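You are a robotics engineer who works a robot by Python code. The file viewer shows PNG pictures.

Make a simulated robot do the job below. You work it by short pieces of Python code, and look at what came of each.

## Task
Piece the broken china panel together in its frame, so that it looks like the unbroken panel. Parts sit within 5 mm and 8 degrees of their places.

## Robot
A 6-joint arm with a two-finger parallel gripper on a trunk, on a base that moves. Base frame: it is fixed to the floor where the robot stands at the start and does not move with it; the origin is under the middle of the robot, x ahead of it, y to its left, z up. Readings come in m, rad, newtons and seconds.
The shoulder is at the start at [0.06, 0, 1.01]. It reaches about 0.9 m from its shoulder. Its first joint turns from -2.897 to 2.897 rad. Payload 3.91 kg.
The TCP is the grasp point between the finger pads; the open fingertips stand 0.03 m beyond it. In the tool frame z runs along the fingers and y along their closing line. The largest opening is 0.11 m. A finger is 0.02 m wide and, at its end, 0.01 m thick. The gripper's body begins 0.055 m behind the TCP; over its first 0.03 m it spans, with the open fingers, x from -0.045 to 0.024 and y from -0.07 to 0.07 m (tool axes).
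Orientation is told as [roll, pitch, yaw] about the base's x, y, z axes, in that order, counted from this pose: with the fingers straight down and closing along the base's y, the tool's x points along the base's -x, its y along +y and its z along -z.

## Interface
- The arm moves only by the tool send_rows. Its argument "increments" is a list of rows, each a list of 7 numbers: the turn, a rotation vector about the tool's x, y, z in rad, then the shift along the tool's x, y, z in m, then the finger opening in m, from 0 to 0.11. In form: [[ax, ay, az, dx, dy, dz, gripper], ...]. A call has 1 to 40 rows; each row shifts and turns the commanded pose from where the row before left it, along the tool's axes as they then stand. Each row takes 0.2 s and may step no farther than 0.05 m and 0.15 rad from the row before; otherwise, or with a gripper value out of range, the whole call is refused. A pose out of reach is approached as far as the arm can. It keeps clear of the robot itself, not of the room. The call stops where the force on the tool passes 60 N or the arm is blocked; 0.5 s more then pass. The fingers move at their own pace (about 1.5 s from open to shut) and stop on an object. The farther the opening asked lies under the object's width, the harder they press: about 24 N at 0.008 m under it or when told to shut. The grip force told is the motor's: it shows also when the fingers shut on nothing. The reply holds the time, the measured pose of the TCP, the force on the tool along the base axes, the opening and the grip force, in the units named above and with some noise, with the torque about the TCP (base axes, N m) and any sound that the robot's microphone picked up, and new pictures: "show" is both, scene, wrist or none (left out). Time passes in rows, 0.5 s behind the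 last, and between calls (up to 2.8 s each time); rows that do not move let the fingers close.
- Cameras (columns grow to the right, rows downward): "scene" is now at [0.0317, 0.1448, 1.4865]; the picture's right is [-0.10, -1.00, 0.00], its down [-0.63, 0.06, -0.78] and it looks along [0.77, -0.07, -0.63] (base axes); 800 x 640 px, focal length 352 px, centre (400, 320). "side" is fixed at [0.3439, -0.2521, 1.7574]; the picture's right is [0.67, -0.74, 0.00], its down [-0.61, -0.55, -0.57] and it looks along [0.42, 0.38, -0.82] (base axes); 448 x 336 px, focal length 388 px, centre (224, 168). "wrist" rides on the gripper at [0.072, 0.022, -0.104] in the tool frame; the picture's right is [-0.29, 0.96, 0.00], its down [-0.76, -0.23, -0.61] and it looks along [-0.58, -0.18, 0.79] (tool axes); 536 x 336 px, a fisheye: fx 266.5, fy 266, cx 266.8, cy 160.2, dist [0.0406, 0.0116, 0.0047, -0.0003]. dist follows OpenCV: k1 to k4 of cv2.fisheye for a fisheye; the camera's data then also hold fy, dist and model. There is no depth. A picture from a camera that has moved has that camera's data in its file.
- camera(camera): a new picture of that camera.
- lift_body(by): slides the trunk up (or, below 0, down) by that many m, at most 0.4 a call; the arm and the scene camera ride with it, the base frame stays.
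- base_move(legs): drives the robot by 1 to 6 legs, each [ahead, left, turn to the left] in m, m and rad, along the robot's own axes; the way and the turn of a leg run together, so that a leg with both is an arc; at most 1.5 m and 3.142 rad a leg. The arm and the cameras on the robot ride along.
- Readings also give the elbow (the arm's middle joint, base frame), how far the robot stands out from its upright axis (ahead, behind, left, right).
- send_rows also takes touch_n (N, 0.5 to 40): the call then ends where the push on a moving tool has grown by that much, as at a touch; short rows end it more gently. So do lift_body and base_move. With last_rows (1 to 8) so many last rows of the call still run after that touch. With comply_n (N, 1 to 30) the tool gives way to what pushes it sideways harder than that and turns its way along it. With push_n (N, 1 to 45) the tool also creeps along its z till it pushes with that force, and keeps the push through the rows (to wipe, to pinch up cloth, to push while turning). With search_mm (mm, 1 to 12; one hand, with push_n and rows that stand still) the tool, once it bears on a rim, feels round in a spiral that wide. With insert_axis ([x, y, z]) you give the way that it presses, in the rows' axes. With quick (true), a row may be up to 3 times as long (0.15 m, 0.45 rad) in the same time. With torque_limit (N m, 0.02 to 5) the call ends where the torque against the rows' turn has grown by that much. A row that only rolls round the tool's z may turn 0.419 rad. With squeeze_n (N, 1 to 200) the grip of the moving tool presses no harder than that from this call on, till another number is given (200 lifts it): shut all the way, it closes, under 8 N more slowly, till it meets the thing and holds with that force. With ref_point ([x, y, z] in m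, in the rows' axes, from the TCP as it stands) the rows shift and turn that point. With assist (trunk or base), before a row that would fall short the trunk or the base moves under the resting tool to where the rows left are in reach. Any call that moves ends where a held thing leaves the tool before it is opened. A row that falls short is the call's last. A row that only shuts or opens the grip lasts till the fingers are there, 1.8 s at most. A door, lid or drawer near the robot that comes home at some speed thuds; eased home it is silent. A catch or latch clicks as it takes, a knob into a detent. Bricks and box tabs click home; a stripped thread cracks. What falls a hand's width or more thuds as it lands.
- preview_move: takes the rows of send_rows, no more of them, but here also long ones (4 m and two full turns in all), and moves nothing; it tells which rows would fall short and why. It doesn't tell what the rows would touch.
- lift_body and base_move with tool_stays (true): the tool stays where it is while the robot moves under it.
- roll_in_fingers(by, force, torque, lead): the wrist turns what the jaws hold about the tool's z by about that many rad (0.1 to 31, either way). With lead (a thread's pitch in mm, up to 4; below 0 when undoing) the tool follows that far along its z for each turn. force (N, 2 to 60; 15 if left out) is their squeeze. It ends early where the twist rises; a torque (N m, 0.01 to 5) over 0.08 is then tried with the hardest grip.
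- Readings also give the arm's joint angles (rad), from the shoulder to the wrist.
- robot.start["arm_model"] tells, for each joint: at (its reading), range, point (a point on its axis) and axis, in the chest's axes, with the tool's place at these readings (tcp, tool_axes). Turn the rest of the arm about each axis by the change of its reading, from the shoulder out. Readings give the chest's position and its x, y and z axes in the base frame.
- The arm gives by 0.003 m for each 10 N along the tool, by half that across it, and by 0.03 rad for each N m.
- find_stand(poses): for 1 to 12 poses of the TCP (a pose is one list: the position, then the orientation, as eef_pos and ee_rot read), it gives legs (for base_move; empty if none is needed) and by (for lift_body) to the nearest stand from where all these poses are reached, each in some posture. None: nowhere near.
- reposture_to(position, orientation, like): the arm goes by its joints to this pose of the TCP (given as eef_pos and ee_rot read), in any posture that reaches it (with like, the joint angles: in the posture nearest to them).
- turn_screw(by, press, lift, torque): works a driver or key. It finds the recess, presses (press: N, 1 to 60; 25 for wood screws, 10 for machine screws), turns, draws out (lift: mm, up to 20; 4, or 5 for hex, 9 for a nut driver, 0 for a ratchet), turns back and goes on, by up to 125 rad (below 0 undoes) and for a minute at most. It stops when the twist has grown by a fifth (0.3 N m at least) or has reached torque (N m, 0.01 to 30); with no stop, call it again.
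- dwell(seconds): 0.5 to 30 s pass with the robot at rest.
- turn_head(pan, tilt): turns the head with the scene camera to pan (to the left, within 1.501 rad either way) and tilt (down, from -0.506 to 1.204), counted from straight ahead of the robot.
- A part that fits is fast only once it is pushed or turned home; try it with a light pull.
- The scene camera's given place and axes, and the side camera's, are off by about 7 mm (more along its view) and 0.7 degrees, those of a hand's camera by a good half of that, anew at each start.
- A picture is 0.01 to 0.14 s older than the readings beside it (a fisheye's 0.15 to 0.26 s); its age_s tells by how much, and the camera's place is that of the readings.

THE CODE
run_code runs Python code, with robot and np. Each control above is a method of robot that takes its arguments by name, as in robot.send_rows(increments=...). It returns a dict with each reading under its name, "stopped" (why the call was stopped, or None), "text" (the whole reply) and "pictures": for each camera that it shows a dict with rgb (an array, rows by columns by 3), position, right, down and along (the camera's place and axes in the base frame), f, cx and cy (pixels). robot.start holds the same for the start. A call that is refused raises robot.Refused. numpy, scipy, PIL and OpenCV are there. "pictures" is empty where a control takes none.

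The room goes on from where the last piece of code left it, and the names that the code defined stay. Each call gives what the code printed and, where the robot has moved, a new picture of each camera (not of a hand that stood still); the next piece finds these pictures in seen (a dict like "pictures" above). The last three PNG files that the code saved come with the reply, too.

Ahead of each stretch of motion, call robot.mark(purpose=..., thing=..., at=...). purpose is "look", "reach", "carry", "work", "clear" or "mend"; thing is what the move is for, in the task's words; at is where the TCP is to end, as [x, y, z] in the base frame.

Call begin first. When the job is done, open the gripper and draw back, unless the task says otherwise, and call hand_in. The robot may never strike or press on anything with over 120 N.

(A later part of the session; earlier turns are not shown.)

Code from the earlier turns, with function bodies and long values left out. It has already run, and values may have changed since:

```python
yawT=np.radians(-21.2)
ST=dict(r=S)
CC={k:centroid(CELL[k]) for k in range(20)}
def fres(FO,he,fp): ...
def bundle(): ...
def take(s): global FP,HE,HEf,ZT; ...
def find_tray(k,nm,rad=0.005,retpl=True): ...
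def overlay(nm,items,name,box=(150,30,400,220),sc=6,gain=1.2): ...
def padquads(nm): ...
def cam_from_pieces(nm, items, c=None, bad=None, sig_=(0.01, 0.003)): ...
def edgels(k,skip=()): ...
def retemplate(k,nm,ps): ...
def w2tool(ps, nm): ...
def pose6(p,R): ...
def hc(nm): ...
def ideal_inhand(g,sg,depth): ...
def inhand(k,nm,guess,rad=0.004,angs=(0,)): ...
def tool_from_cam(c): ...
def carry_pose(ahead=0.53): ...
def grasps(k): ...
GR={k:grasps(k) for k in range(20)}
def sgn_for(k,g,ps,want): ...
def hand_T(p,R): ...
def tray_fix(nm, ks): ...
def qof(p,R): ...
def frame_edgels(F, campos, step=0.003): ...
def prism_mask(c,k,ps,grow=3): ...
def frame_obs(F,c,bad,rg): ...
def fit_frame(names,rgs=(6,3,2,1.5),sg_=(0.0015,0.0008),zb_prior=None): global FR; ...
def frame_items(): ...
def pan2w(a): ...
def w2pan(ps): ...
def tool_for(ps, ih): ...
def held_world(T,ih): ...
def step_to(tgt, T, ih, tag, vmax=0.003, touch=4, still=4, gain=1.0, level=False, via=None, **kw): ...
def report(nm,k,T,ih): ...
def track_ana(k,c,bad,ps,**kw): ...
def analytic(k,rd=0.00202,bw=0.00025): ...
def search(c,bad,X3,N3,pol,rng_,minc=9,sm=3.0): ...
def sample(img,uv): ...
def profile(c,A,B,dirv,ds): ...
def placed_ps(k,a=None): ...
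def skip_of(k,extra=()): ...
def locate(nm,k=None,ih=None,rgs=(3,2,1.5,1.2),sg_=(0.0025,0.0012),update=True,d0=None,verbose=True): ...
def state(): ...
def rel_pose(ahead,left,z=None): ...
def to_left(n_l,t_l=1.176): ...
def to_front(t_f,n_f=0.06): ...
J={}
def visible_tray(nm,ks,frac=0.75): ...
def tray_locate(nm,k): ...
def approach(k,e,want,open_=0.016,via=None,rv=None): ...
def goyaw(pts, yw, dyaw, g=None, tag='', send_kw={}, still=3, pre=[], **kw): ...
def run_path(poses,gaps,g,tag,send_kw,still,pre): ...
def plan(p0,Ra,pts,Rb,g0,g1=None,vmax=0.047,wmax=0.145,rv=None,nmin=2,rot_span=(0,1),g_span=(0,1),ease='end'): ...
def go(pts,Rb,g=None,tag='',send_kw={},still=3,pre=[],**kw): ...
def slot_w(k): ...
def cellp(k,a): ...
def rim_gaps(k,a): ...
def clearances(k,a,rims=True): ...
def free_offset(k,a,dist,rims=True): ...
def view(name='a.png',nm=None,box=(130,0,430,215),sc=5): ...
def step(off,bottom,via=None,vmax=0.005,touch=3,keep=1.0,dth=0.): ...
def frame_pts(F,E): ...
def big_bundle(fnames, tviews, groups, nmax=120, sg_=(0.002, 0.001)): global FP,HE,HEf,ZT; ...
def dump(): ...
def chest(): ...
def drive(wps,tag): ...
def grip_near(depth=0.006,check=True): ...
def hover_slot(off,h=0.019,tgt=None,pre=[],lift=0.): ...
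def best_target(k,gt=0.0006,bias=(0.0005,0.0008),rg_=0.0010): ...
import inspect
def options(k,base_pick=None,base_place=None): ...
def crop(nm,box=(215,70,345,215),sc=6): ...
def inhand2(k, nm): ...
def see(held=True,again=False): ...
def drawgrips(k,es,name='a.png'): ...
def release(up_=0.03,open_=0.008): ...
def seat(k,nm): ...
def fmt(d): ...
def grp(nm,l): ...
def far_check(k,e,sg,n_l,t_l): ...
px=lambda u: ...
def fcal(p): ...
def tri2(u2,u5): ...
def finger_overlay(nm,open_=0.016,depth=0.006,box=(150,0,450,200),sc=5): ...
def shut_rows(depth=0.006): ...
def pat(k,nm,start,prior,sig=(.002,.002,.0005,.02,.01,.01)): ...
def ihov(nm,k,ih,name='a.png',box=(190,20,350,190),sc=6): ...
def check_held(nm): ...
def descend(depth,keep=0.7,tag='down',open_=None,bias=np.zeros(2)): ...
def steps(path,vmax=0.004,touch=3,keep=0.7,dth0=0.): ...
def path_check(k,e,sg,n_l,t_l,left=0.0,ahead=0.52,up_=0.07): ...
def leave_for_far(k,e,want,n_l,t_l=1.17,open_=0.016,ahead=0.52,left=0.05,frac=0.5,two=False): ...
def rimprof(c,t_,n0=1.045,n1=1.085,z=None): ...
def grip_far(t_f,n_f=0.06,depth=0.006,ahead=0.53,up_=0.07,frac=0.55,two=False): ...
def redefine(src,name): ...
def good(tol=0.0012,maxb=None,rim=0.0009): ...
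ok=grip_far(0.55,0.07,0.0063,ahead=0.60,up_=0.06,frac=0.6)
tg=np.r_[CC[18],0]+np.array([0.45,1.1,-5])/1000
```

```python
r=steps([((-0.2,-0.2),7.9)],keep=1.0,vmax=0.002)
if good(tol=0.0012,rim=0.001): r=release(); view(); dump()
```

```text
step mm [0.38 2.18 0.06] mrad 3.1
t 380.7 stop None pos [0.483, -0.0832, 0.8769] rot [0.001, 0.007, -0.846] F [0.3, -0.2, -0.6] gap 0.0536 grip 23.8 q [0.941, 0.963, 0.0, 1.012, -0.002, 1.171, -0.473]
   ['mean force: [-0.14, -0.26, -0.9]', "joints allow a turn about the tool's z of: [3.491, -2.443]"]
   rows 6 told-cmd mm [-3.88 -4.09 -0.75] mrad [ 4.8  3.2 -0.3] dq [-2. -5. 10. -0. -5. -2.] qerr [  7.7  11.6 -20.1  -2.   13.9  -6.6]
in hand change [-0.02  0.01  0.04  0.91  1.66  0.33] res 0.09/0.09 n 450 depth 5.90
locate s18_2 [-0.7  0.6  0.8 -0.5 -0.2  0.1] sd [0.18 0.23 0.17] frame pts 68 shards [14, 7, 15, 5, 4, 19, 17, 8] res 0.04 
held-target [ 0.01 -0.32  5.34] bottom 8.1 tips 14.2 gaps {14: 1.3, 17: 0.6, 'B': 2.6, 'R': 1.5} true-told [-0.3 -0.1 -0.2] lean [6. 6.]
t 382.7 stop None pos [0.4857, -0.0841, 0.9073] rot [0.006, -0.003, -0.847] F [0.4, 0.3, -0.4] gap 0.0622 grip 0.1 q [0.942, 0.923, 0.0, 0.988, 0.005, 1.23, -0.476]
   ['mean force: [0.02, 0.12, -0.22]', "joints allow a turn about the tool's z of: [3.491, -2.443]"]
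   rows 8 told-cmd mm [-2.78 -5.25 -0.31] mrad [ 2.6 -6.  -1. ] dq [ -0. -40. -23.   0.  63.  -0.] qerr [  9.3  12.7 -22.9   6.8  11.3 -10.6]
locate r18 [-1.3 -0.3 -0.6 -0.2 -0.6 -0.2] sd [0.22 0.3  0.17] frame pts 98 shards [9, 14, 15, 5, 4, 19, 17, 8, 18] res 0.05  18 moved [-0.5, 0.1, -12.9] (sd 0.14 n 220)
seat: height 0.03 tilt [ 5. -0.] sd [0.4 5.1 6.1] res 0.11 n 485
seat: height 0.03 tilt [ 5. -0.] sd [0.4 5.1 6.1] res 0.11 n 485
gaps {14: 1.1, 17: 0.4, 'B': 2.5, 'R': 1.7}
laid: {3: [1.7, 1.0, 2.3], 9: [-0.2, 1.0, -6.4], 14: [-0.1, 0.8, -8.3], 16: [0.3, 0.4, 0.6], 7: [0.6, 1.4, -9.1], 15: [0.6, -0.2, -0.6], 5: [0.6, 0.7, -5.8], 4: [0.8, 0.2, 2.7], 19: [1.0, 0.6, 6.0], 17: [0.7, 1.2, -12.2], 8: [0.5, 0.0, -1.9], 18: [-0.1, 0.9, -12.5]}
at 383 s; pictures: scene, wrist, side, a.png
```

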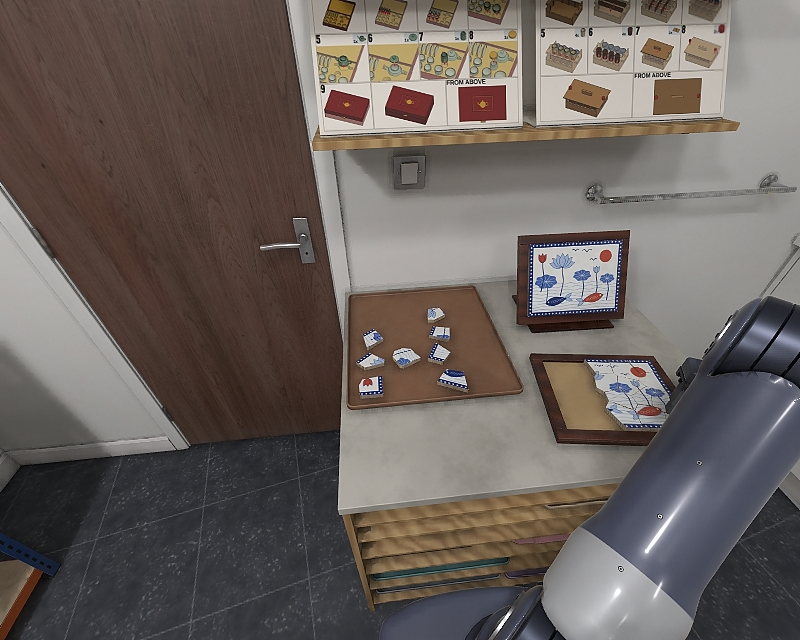

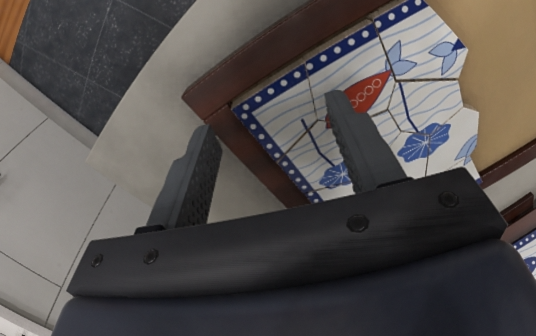

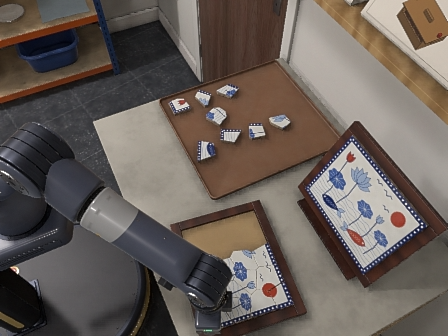

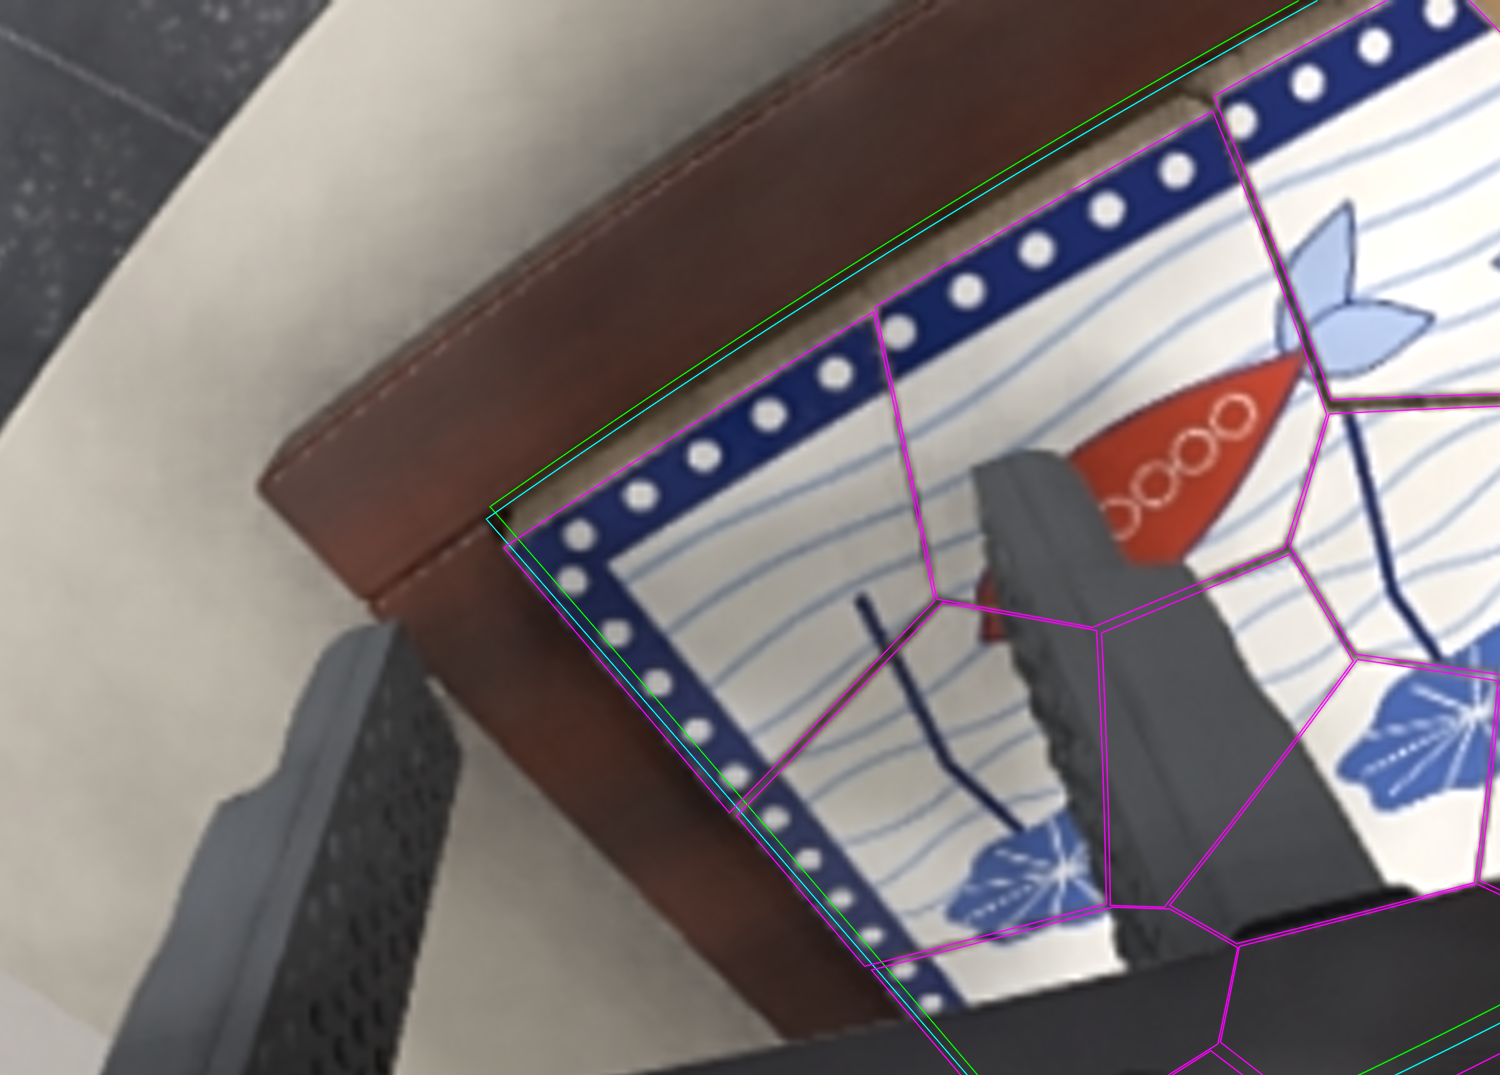

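```python
options(1); options(13,(0.60,1.16,-np.pi/2),(0.06,0.55,0))
drawgrips(1,[g['e'] for g in GR[1]][:3],'a.png'); drawgrips(13,[g['e'] for g in GR[13]][:3],'b.png')
```

```text
1 e3 w 48.3 com 2.6 room (np.float64(18.5), 0) over [[15], []]
     sg +1 pick -128 q7  2.50 err 0.0000 | place -176 q7  2.48 err 0.0000  turn -0.02
     sg -1 pick   52 q7 -0.64 err 0.0000 | place    4 q7 -0.66 err 0.0000  turn -0.02
1 e1 w 47.8 com -3.8 room (np.float64(3.6), 2) over [[], [15]]
     sg +1 pick  102 q7 -1.52 err 0.0000 | place   54 q7 -1.54 err 0.0000  turn -0.02
     sg -1 pick  -78 q7  1.62 err 0.0000 | place -126 q7  1.60 err 0.0000  turn -0.02
1 e2 w 73.1 com 4.7 room (np.float64(8.9), 6) over [[15, 4], []]
     sg +1 pick  170 q7 -2.69 err 0.0000 | place  122 q7 -2.70 err 0.0000  turn -0.02
     sg -1 pick  -10 q7  0.45 err 0.0000 | place  -58 q7  0.44 err 0.0000  turn -0.02
1 e4 w 55.3 com 19.7 room (np.float64(-0.2), 2) over [[15], [4]]
     sg +1 pick  -51 q7  1.12 err 0.0000 | place  -99 q7  1.11 err 0.0000  turn -0.02
     sg -1 pick  129 q7 -2.02 err 0.0000 | place   81 q7 -2.03 err 0.0000  turn -0.02
1 e0 w 51.9 com -27.0 room (np.float64(3.2), 0) over [[], [15, 4]]
     sg +1 pick   44 q7 -0.51 err 0.0000 | place   -5 q7 -0.53 err 0.0000  turn -0.02
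     sg -1 pick -136 q7  2.63 err 0.0000 | place  175 q7 -3.00 err 0.4508  turn -5.63
13 e4 w 51.9 com -2.3 room (np.float64(48.1), 12) over [[], []]
     sg +1 pick  -10 q7 -0.88 err 0.0000 | place -126 q7  1.65 err 0.0000  turn 2.52
     sg -1 pick  170 q7  2.27 err 0.0000 | place   54 q7 -1.50 err 0.0000  turn -3.76
13 e1 w 50.9 com 3.1 room (np.float64(23.7), 12) over [[], [15, 4]]
     sg +1 pick  120 q7  3.00 err 0.1288 | place    4 q7 -0.62 err 0.0000  turn -3.62
     sg -1 pick  -60 q7  0.02 err 0.0000 | place -176 q7  2.52 err 0.0000  turn 2.50
13 e3 w 53.7 com -10.1 room (np.float64(10.7), 12) over [[4], []]
     sg +1 pick  -85 q7  0.45 err 0.0000 | place  159 q7 -3.00 err 0.2347  turn -3.45
     sg -1 pick   95 q7  3.00 err 0.4345 | place  -21 q7 -0.18 err 0.0000  turn -3.18
13 e2 w 58.7 com 15.6 room (np.float64(23.5), 12) over [[], []]
     sg +1 pick -161 q7  1.74 err 0.0000 | place   83 q7 -1.98 err 0.0000  turn -3.73
     sg -1 pick   19 q7 -1.40 err 0.0000 | place  -97 q7  1.16 err 0.0000  turn 2.56
13 e0 w 59.5 com -11.3 room (np.float64(13.5), 12) over [[], [4]]
     sg +1 pick   80 q7 -2.45 err 0.0000 | place  -36 q7  0.07 err 0.0000  turn 2.52
     sg -1 pick -100 q7  0.69 err 0.0000 | place  144 q7 -3.00 err 0.0501  turn -3.69
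at 383 s; pictures: a.png, b.png
```

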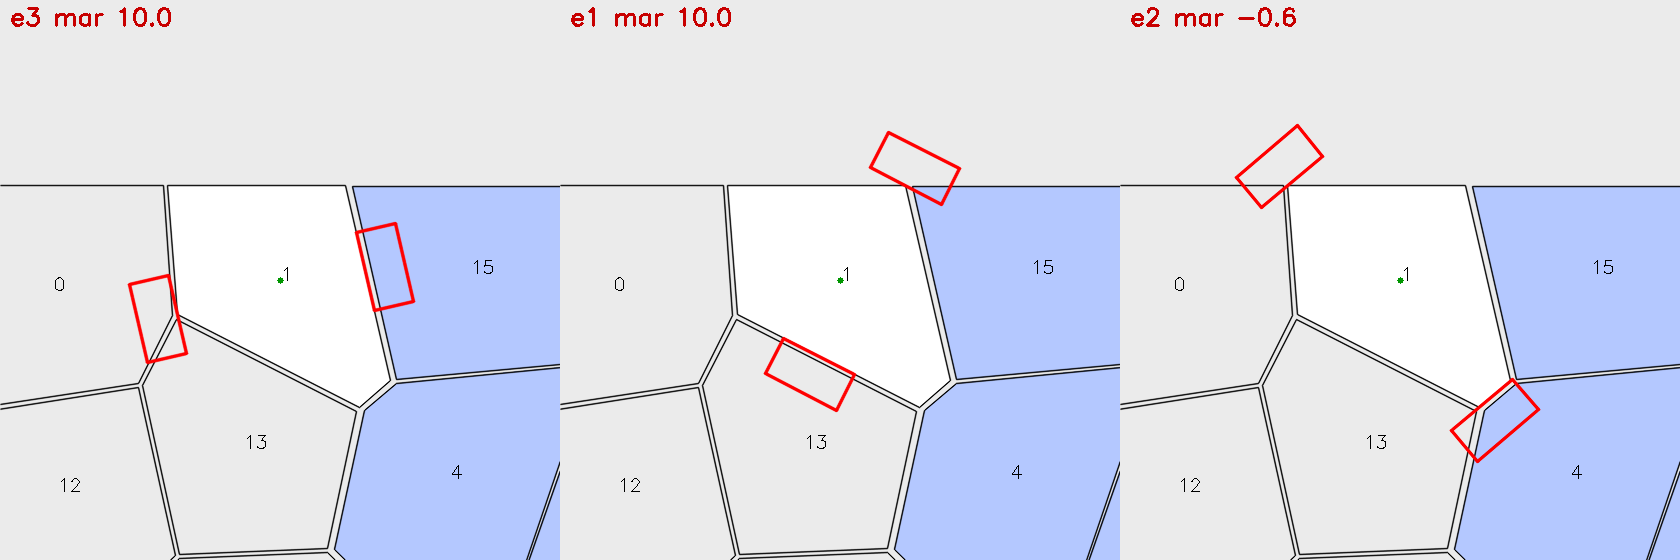

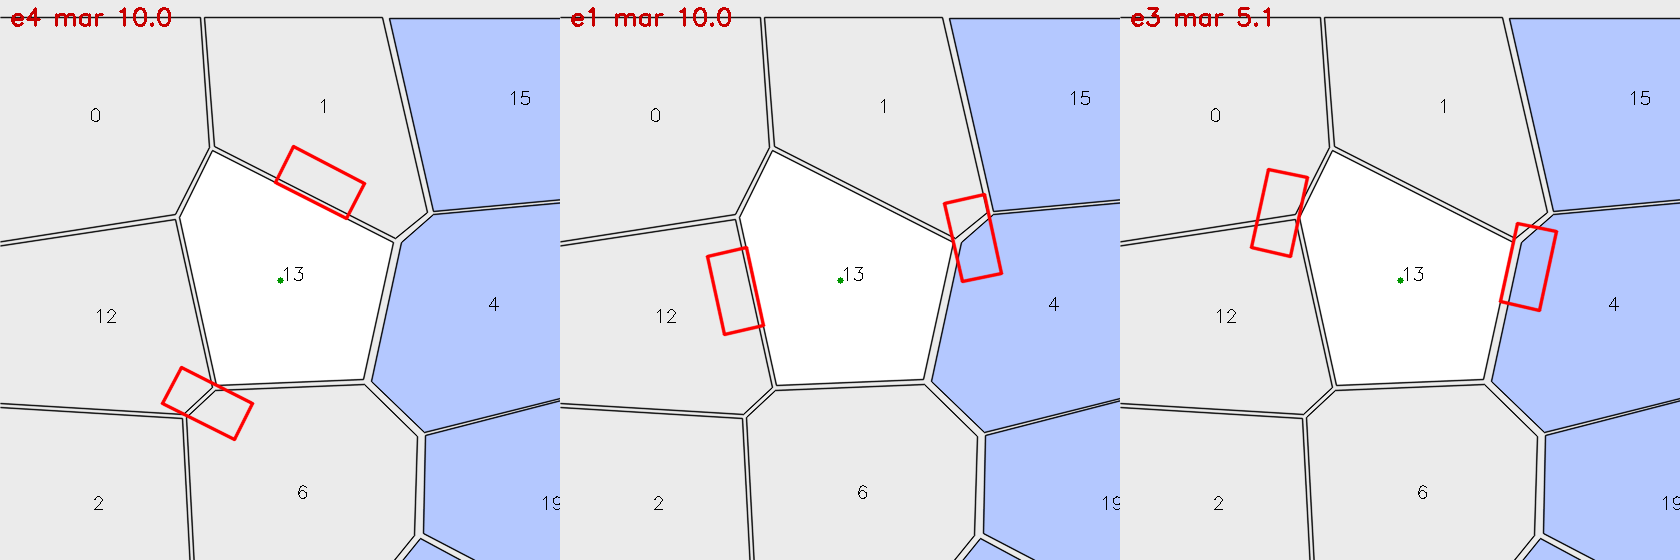

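```python
r=approach(1,3,yawT+np.radians(52))
if not r['stopped']:
    r=descend(0.0056,keep=0.7)
```

```text
q [-0.28  1.12  0.    0.71 -0.    1.32 -0.64] ik 0.0000 shelf 0.254 finger room (np.float64(18.5), 0) reach 0.636
t 388.8 stop None pos [0.9667, 0.41, 0.8785] rot [0.0, -0.001, 0.543] F [0.3, -0.4, -0.3] gap 0.0642 grip 0.1 q [-0.271, 1.101, 0.0, 0.735, 0.0, 1.304, -0.653]
   ['mean force: [-0.05, -0.28, -0.03]', "joints allow a turn about the tool's z of: [3.665, -2.269]"]
   rows 27 told-cmd mm [-3.89 -4.46 -2.02] mrad [ 0.8  1.7 -1. ] dq [-1213.   201.  -297.     0.    96.  -177.] qerr [  7.9  -7.6  21.5   0.7 -12.1  -7.1]
tray h1 [0, 1, 6] cc 0.88 [-4.6  0.6 -2.   0.7  0.5 -0. ] res 0.09
shard vs map [-0.29 -0.03  0.42  0.75 -0.19 -1.65] res 0.13
step [  1.76   2.15 -16.41] -0.5
t 390.8 stop None pos [0.9695, 0.4121, 0.8623] rot [0.0, -0.001, 0.543] F [-0.4, -0.5, 0.3] gap 0.0642 grip 0.1 q [-0.272, 1.129, 0.0, 0.73, 0.0, 1.281, -0.649]
   ['mean force: [-0.01, -0.1, -0.02]', "joints allow a turn about the tool's z of: [3.665, -2.269]"]
   rows 9 told-cmd mm [-2.74 -4.24 -1.13] mrad [-1.3 -0.1 -2. ] dq [ -4.  25.   1.   0. -27.   4.] qerr [  6.7  -6.2  16.1  -1.3 -10.1  -4.3]
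tray g1 [0, 1, 6] cc 0.98 [-2.8  3.4 -1.9 -1.1 -0.6  0.1] res 0.09
in hand 1 cc 0.98 rms 0.10 n 360 depth 6.06 vs guess [2.02 1.97 0.46 0.27] tilt [ 0.8 -0.4] sd [0.1  0.04 0.18 1.73 3.26 4.11]
at 391 s; pictures: scene, wrist, side
```

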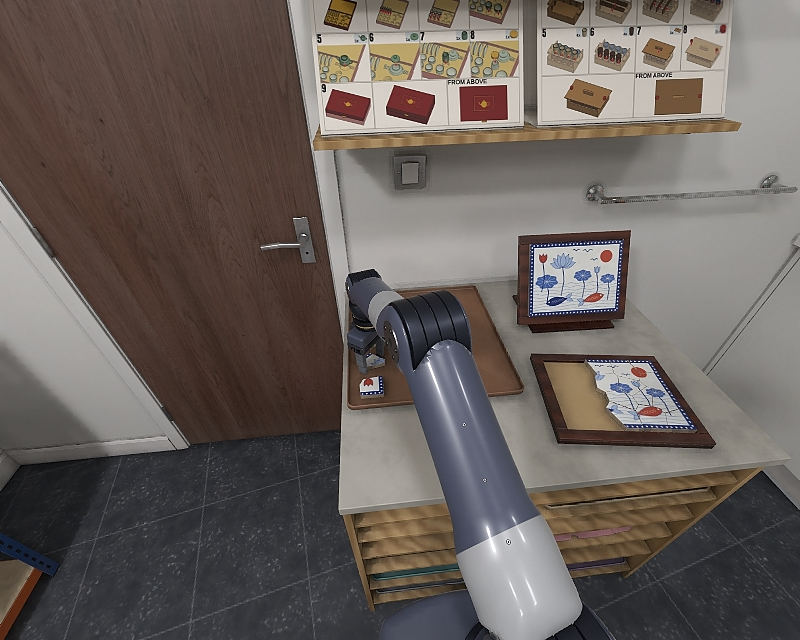

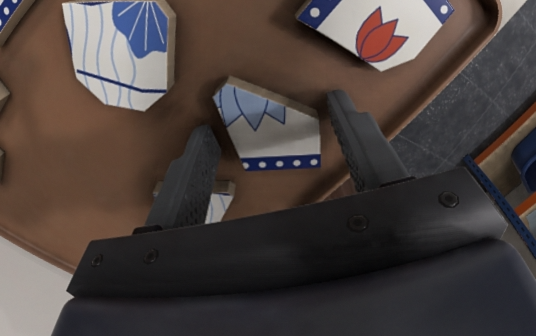

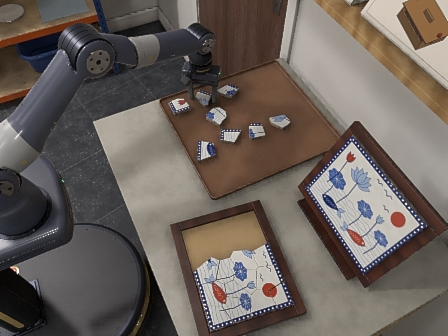

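```python
ST['cmd']=(ST['cmd'][0]+np.array([-3.2,-4.1,-0.8])/1000,ST['cmd'][1])
ok=grip_near(0.006)
if ok:
    tg=best_target(1); off=np.array([-0.004,0.0005]); print(free_offset(1,tg,0.005,rims=False))
    r=hover_slot(off,h=0.018,tgt=tg,lift=1)
    view()
```

```text
t 392.6 stop None pos [0.9709, 0.4108, 0.8817] rot [0.0, 0.001, 0.543] F [0.2, 0.6, 0.2] gap 0.0476 grip 23.8 q [-0.272, 1.108, 0.0, 0.709, 0.0, 1.323, -0.649]
   ["joints allow a turn about the tool's z of: [3.665, -2.269]"]
   rows 6 told-cmd mm [ 0.64 -0.29 -0.73] mrad [-0.5  1.6  0.3] dq [ -0. -25. -14.   0.  39.  -0.] qerr [ 0.1  4.2 -5.9 -0.7  3.3 -0.3]
in hand 1 cc 0.95 rms 0.12 n 322 depth 5.99 vs guess [ 0.68  0.02 -0.07  6.15] tilt [ 0.5 -2.7] sd [0.14 0.07 0.25 2.17 3.81 5.17]
  by pattern: depth 6.04 minus outline fit [-0.02  0.02  0.04 -0.59  0.69  0.62] res 0.09 0.10
[-0.00489074  0.00103956]
target [0.9 0.7 0.2] {15: 0.5, 4: 1.4, 'T': 1.2} hover {15: 4.3, 4: 4.4, 'T': 0.7}
t 397.5 stop None pos [0.7001, -0.0321, 0.8865] rot [-0.002, 0.003, -0.306] F [0.2, 0.5, -1.1] gap 0.0476 grip 24.2 q [0.574, 1.075, 0.0, 0.763, -0.005, 1.304, -0.648]
   ['mean force: [0.4, -0.26, -0.61]', "joints allow a turn about the tool's z of: [3.665, -2.269]"]
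   rows 21 told-cmd mm [-0.78  0.45  0.09] mrad [-1.3  5.3 -2.4] dq [852. -33.  51.  -0. -18.  -7.] qerr [-1.1 -1.4  2.4 -5.3  1.   4.9]
in hand change [ 0.    0.   -0.   -0.27  0.94  1.21] res 0.11/0.10 n 259 depth 6.01
locate s1_0 [-1.2 -0.6 -0.2 -1.6 -0.1  0.7] sd [0.15 0.18 0.11] frame pts 156 shards [3, 9, 14, 16, 7, 15, 5, 4] res 0.05 
held-target [-2.2  -0.09 -2.89] bottom 17.6 tips 23.5 gaps {15: 2.8, 4: 2.7, 'T': 1.2} true-told [-0.5 -1.7 -0.5] lean [-1.  3.]
at 398 s; pictures: scene, wrist, side, a.png
```

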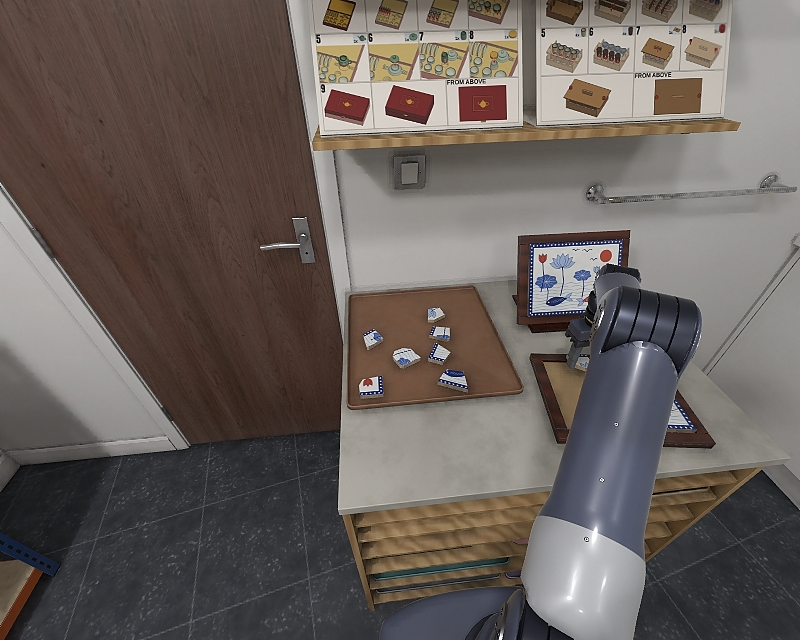

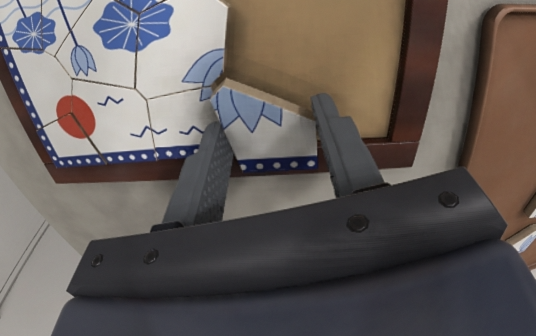

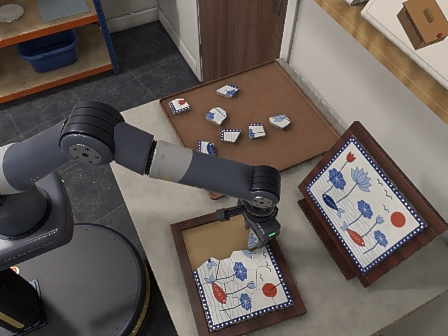

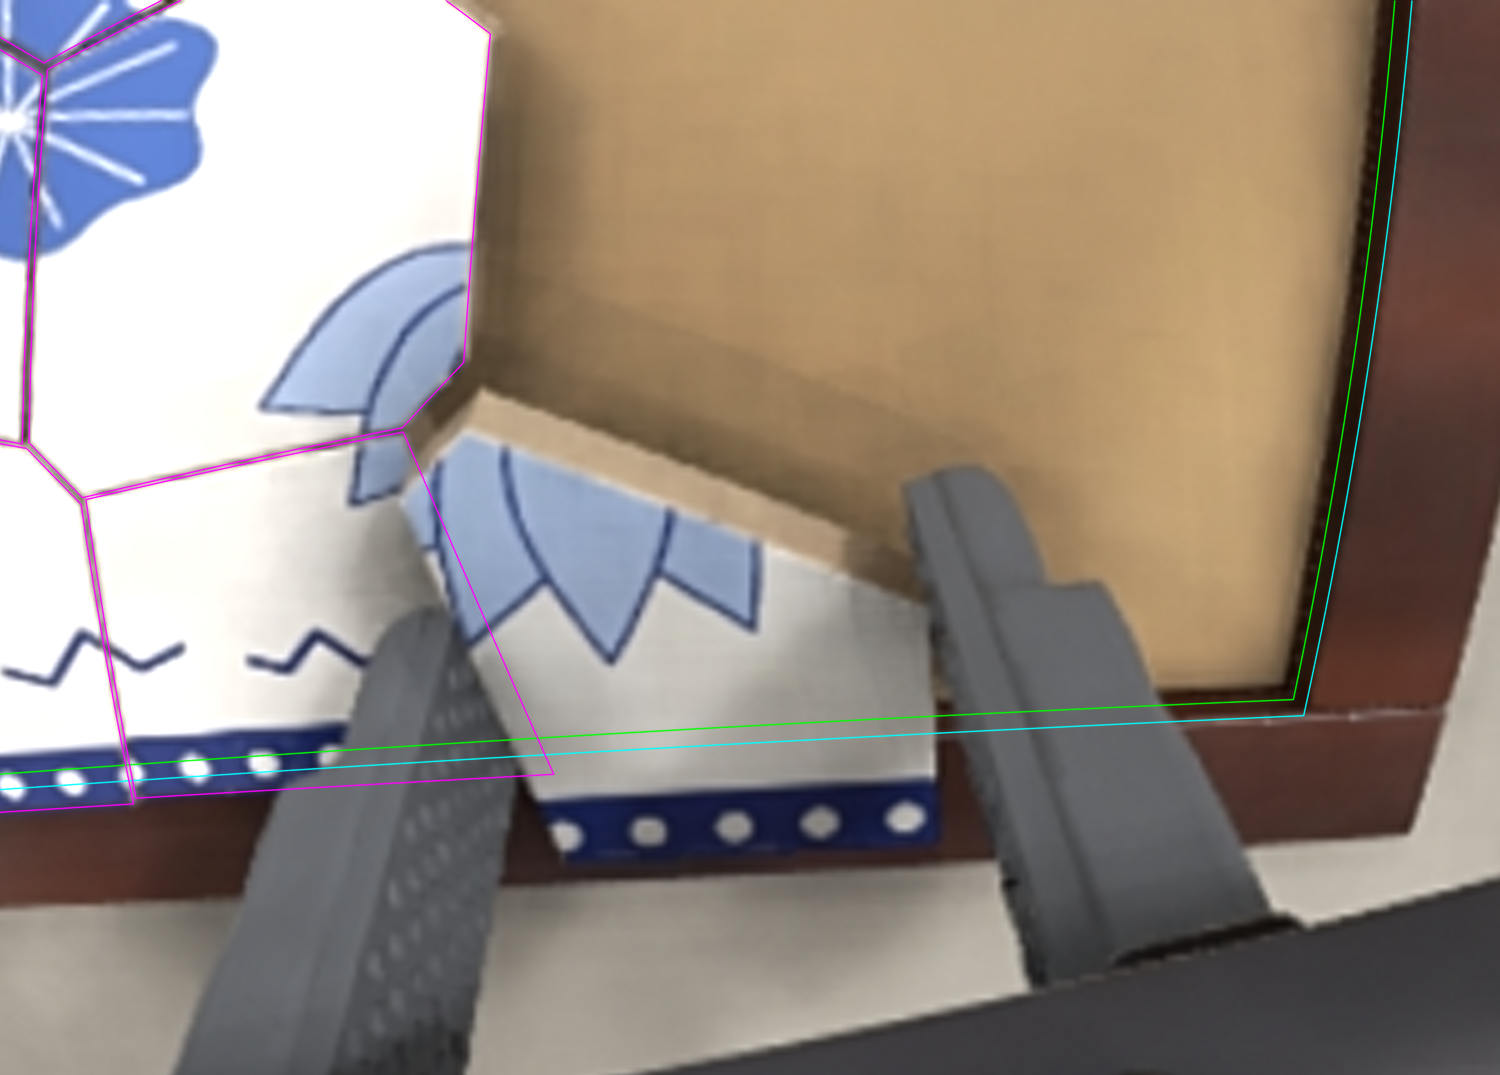

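```python
J['tgt']=best_target(1)+np.array([0,-0.0004,0]); print(fmt(clearances(1,J['tgt'])))
r=steps([((-2.6,0.2),12),((-2.2,0.1),8.2),((-0.1,0),8.0)])
if good(tol=0.001,rim=0.001): r=release(); view(); dump()
```

```text
{15: 0.6, 4: 1.0, 'T': 1.6}
step mm [-1.58 -1.6  -9.52] mrad 1.0
t 399.3 stop None pos [0.6986, -0.0325, 0.8772] rot [-0.002, 0.003, -0.306] F [0.3, 0.3, -1.5] gap 0.0476 grip 24.6 q [0.578, 1.087, 0.0, 0.768, -0.005, 1.286, -0.651]
   ['mean force: [-0.03, -0.03, -0.49]', "joints allow a turn about the tool's z of: [3.665, -2.269]"]
   rows 8 told-cmd mm [-0.27  1.61  0.7 ] mrad [-3.2  5.2 -5.6] dq [  4.  13.   5.  -0. -18.  -5.] qerr [-3.2 -5.2  8.1 -6.4 -2.5 10.6]
in hand change [ 0.    0.   -0.   -0.38  0.8   1.22] res 0.11/0.10 n 259 depth 6.01
locate s1_1 [-0.2  2.3 -0.6 -2.2 -0.4  1.4] sd [0.15 0.15 0.09] frame pts 173 shards [3, 9, 14, 16, 7, 15, 5, 4] res 0.05 
held-target [-1.09 -0.4  -1.89] bottom 7.8 tips 13.8 gaps {15: 1.9, 4: 1.4, 'T': 1.9} true-told [-0.6 -1.9 -1.3] lean [-1.  3.]
at 399 s; pictures: scene, wrist, side
```

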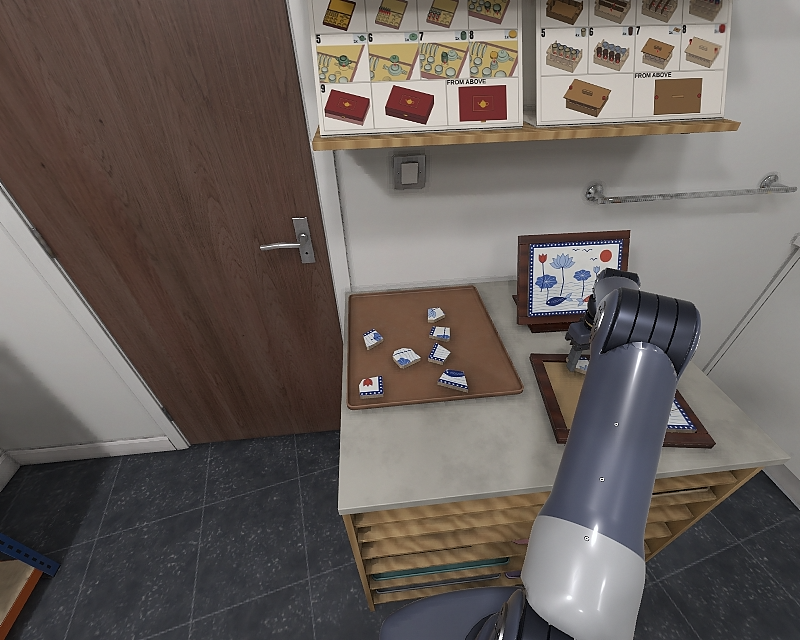

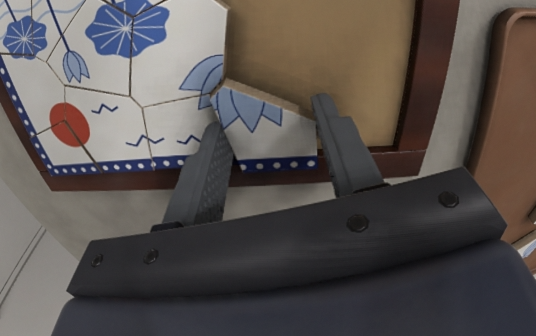

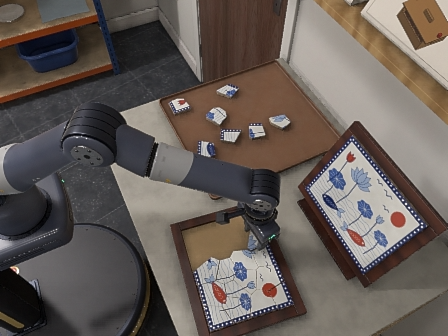

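```python
r=steps([((0.1,0),8.1)],keep=1.0,vmax=0.002)
if good(tol=0.001,rim=0.001): r=release(); view(); dump()
```

```text
step mm [-0.26 -1.24  0.27] mrad 1.9
t 400.7 stop None pos [0.7, -0.0342, 0.8755] rot [-0.002, 0.003, -0.306] F [0.3, 0.4, -0.2] gap 0.0476 grip 24.0 q [0.579, 1.091, 0.0, 0.759, -0.005, 1.29, -0.651]
   ['mean force: [-0.29, -0.06, -0.52]', "joints allow a turn about the tool's z of: [3.665, -2.269]"]
   rows 6 told-cmd mm [-0.07 -1.13 -0.83] mrad [-1.   4.6 -7.8] dq [ 1.  2. -6.  0.  3. -3.] qerr [-0.3  5.  -7.3 -4.5  4.2  9.4]
in hand change [ 0.    0.   -0.   -0.34  1.12  1.18] res 0.11/0.10 n 259 depth 6.01
locate s1_2 [-0.5  0.7 -2.2  0.2 -0.6 -0.1] sd [0.14 0.15 0.09] frame pts 173 shards [3, 9, 14, 16, 7, 15, 5, 4] res 0.05 
held-target [ 0.14  0.65 -1.96] bottom 7.7 tips 13.7 gaps {15: 0.5, 4: 1.3, 'T': 0.9} true-told [-0.3  0.5 -0.2] lean [-0.  3.]
at 401 s; pictures: scene, wrist, side
```

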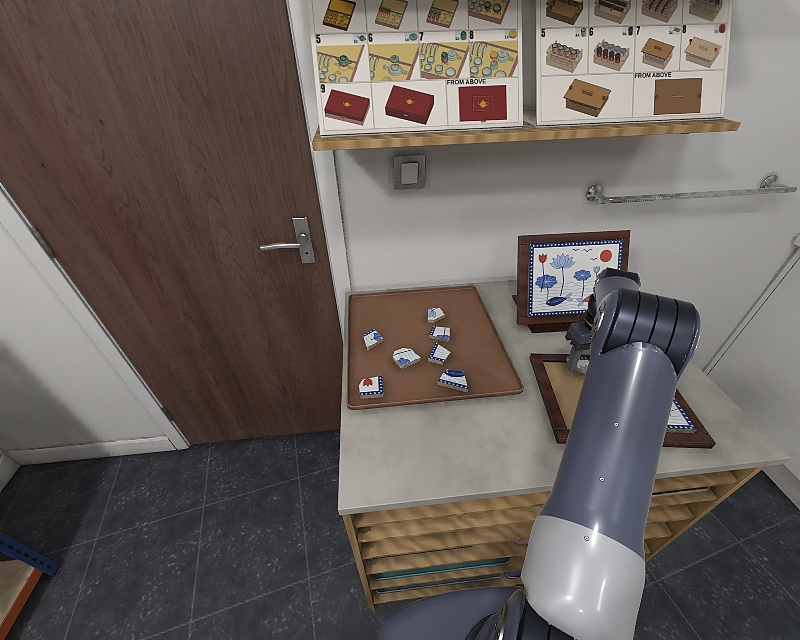

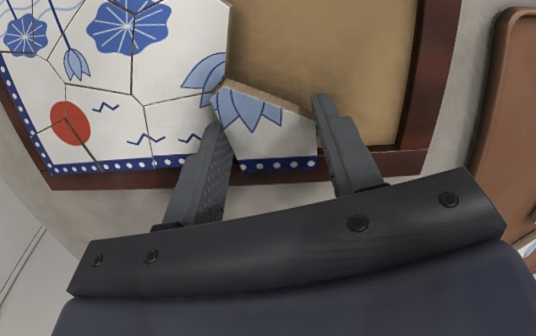

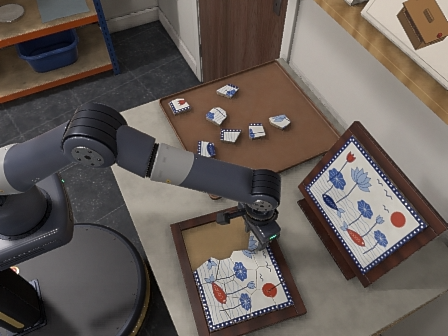

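```python
r=release(); view(); dump()
for nl,tl in ((0.60,1.16),(0.57,1.15)): path_check(13,4,1,nl,tl,left=0.05)
```

```text
t 402.7 stop None pos [0.6989, -0.0335, 0.9081] rot [-0.005, 0.006, -0.297] F [-0.1, 0.3, -0.4] gap 0.0563 grip 0.1 q [0.578, 1.056, 0.0, 0.731, -0.005, 1.354, -0.66]
   ['mean force: [-0.04, 0.11, 0.17]', "joints allow a turn about the tool's z of: [3.665, -2.269]"]
   rows 8 told-cmd mm [-0.48 -0.48 -0.33] mrad [-0.8  6.   2.3] dq [ -0. -35. -26.   0.  61.  -0.] qerr [-0.7  2.6 -4.  -5.4  4.2 -0.4]
locate r1 [-0.2  0.1 -0.2  0.6  0.6 -0. ] sd [0.18 0.19 0.11] frame pts 190 shards [3, 9, 14, 16, 7, 15, 5, 4, 1] res 0.05  1 moved [0.2, -0.3, -1.6] (sd 0.09 n 220)
seat: height -0.06 tilt [-10.  -4.] sd [0.4 5.6 8.3] res 0.11 n 333
seat: height 0.43 tilt [-4.  4.] sd [0.5 7.  9.6] res 0.11 n 266
gaps {15: 0.4, 4: 1.0, 'T': 1.1}
laid: {3: [1.7, 1.1, 1.9], 9: [-0.2, 1.3, -5.3], 14: [-0.1, 1.2, -4.6], 16: [0.4, 0.6, 0.7], 7: [0.6, 1.8, -8.4], 15: [0.8, -0.3, -5.8], 5: [0.7, 1.0, -8.4], 4: [0.9, 0.5, -0.5], 19: [1.0, 0.6, 6.0], 17: [0.7, 1.2, -12.2], 8: [0.5, 0.0, -1.9], 18: [-0.1, 0.9, -12.5], 1: [1.3, 0.7, -4.6]}
13 (0.6, 1.16, 0.52) in max err 0.0000 min shelf 0.152 (start 0.254) max reach 0.660 elbow z max 1.325
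13 (0.6, 1.16, 0.52) out max err 0.0000 min shelf 0.147 (start 0.181) max reach 0.659 elbow z max 1.323
13 (0.57, 1.15, 0.52) in max err 0.0000 min shelf 0.162 (start 0.284) max reach 0.667 elbow z max 1.325
13 (0.57, 1.15, 0.52) out max err 0.0000 min shelf 0.155 (start 0.194) max reach 0.666 elbow z max 1.323
at 403 s; pictures: scene, wrist, side, a.png
```

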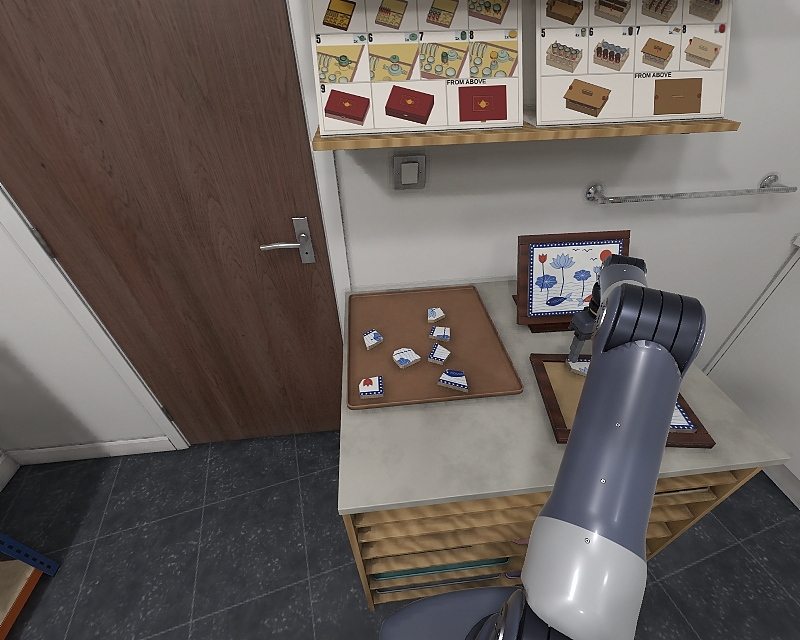

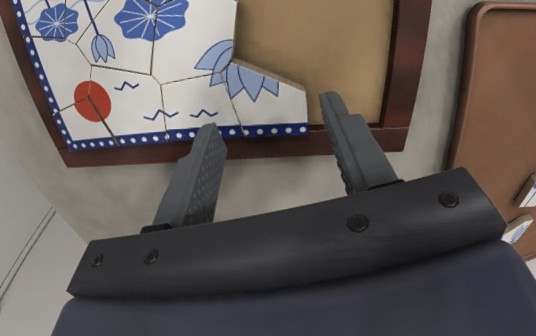

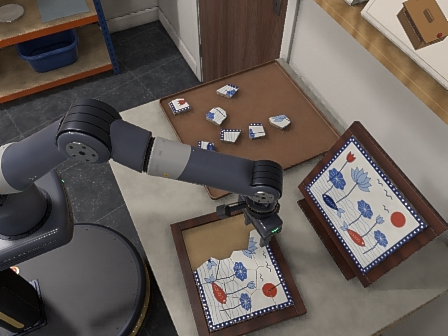

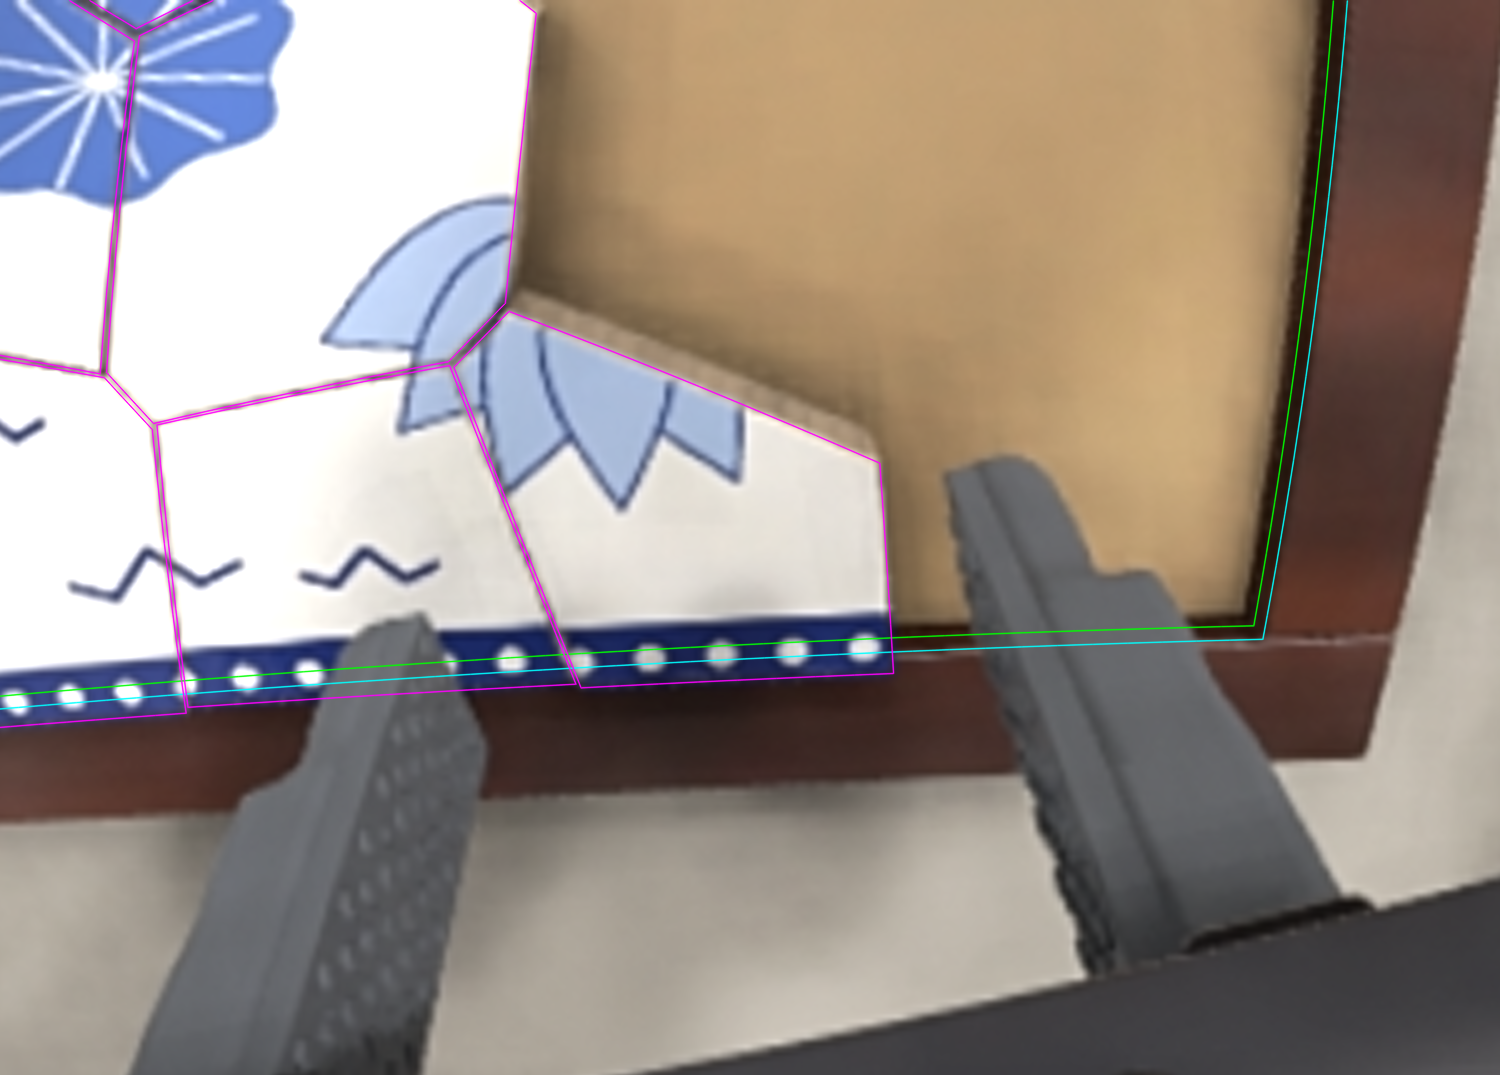

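```python
src=inspect.getsource(drive).replace("    if r['stopped']: ST['cmd']=told","    ST['cmd']=(ST['cmd'][0]+0.6*(told[0]-ST['cmd'][0]),ST['cmd'][1])\n    if r['stopped']: ST['cmd']=told")
redefine(src,'drive')
r=leave_for_far(13,4,yawT+np.radians(-10),0.60,1.16,frac=0.6)
if not r['stopped'] and J.get('k')==13:
    r=descend(0.0056,keep=0.7)
```

```text
t 406.3 stop None pos [0.7884, 0.3514, 0.9202] rot [-0.002, 0.002, 0.486] F [0.3, -0.3, 0.0] gap 0.0675 grip 0.0 q [-0.106, 0.628, 0.0, 1.475, -0.003, 1.038, -0.759]
   ["joints allow a turn about the tool's z of: [3.665, -2.094]"]
   rows 14 told-cmd mm [ 0.63  0.22 -2.48] mrad [-2.9  2.2 -3.1] dq [-687. -428.  734.    0. -306. -103.] qerr [-2.3  5.8 -0.8 -3.9 -3.7  7.4]
drive [[-0.037, 0.236, 0.01], [0.0, 0.581, -1.571], [0.016, 0.18, 0.0]] t 413.1 None ['cut short: leg 2'] at [0.598 1.166] -90.1 gap 0.0675 0.1
   told-cmd [-1.9  1.  -1.6]
path: max err 0.0000 min shelf 0.157
q [-0.52  1.23  0.    0.48 -0.    1.43 -0.88] ik 0.0000 shelf 0.181 finger room (np.float64(48.1), 12) reach 0.666
t 416.1 stop None pos [1.0547, 0.1577, 0.8785] rot [-0.001, 0.005, -0.549] F [-0.9, -0.8, -0.1] gap 0.0675 grip 0.1 q [-0.518, 1.234, 0.0, 0.468, -0.003, 1.442, -0.876]
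   ['mean force: [-0.12, -0.36, 0.19]', "joints allow a turn about the tool's z of: [3.84, -2.094]"]
   rows 15 told-cmd mm [-1.51 -1.41 -0.48] mrad [ 4.5  4.2 -6.3] dq [-419.  597. -990.   -0.  393. -110.] qerr [  1.5  10.2 -19.   -3.6  13.9   5.3]
tray h13 [13] cc 0.98 [-0.1  0.7 -1.9 -0.9  0.3  0.3] res 0.06
shard vs map [ 0.01 -0.05 -0.12 -1.37  0.52 -0.83] res 0.07
step [  1.36   1.8  -17.34] 1.1
t 418.1 stop None pos [1.056, 0.1586, 0.8608] rot [-0.001, 0.005, -0.549] F [0.3, 0.7, 0.2] gap 0.0675 grip 0.1 q [-0.522, 1.25, 0.0, 0.492, -0.003, 1.401, -0.873]
   ['mean force: [-0.01, 0.1, -0.29]', "joints allow a turn about the tool's z of: [3.84, -2.094]"]
   rows 9 told-cmd mm [-1.27 -2.87 -1.86] mrad [ 4.4  4.7 -4.8] dq [ -2.  12.  28.   0. -41.   1.] qerr [  1.3  17.8 -30.4  -4.1  17.7   4.1]
tray g13 [13] cc 0.97 [-0.2  0.  -0.2 -0.3 -0.4 -0.4] res 0.05
in hand 13 cc 0.95 rms 0.10 n 516 depth 7.11 vs guess [0.14 1.01 1.51 3.49] tilt [-1.2 -5.8] sd [0.09 0.03 0.18 1.46 3.5  3.96]
at 418 s; pictures: scene, wrist, side
```

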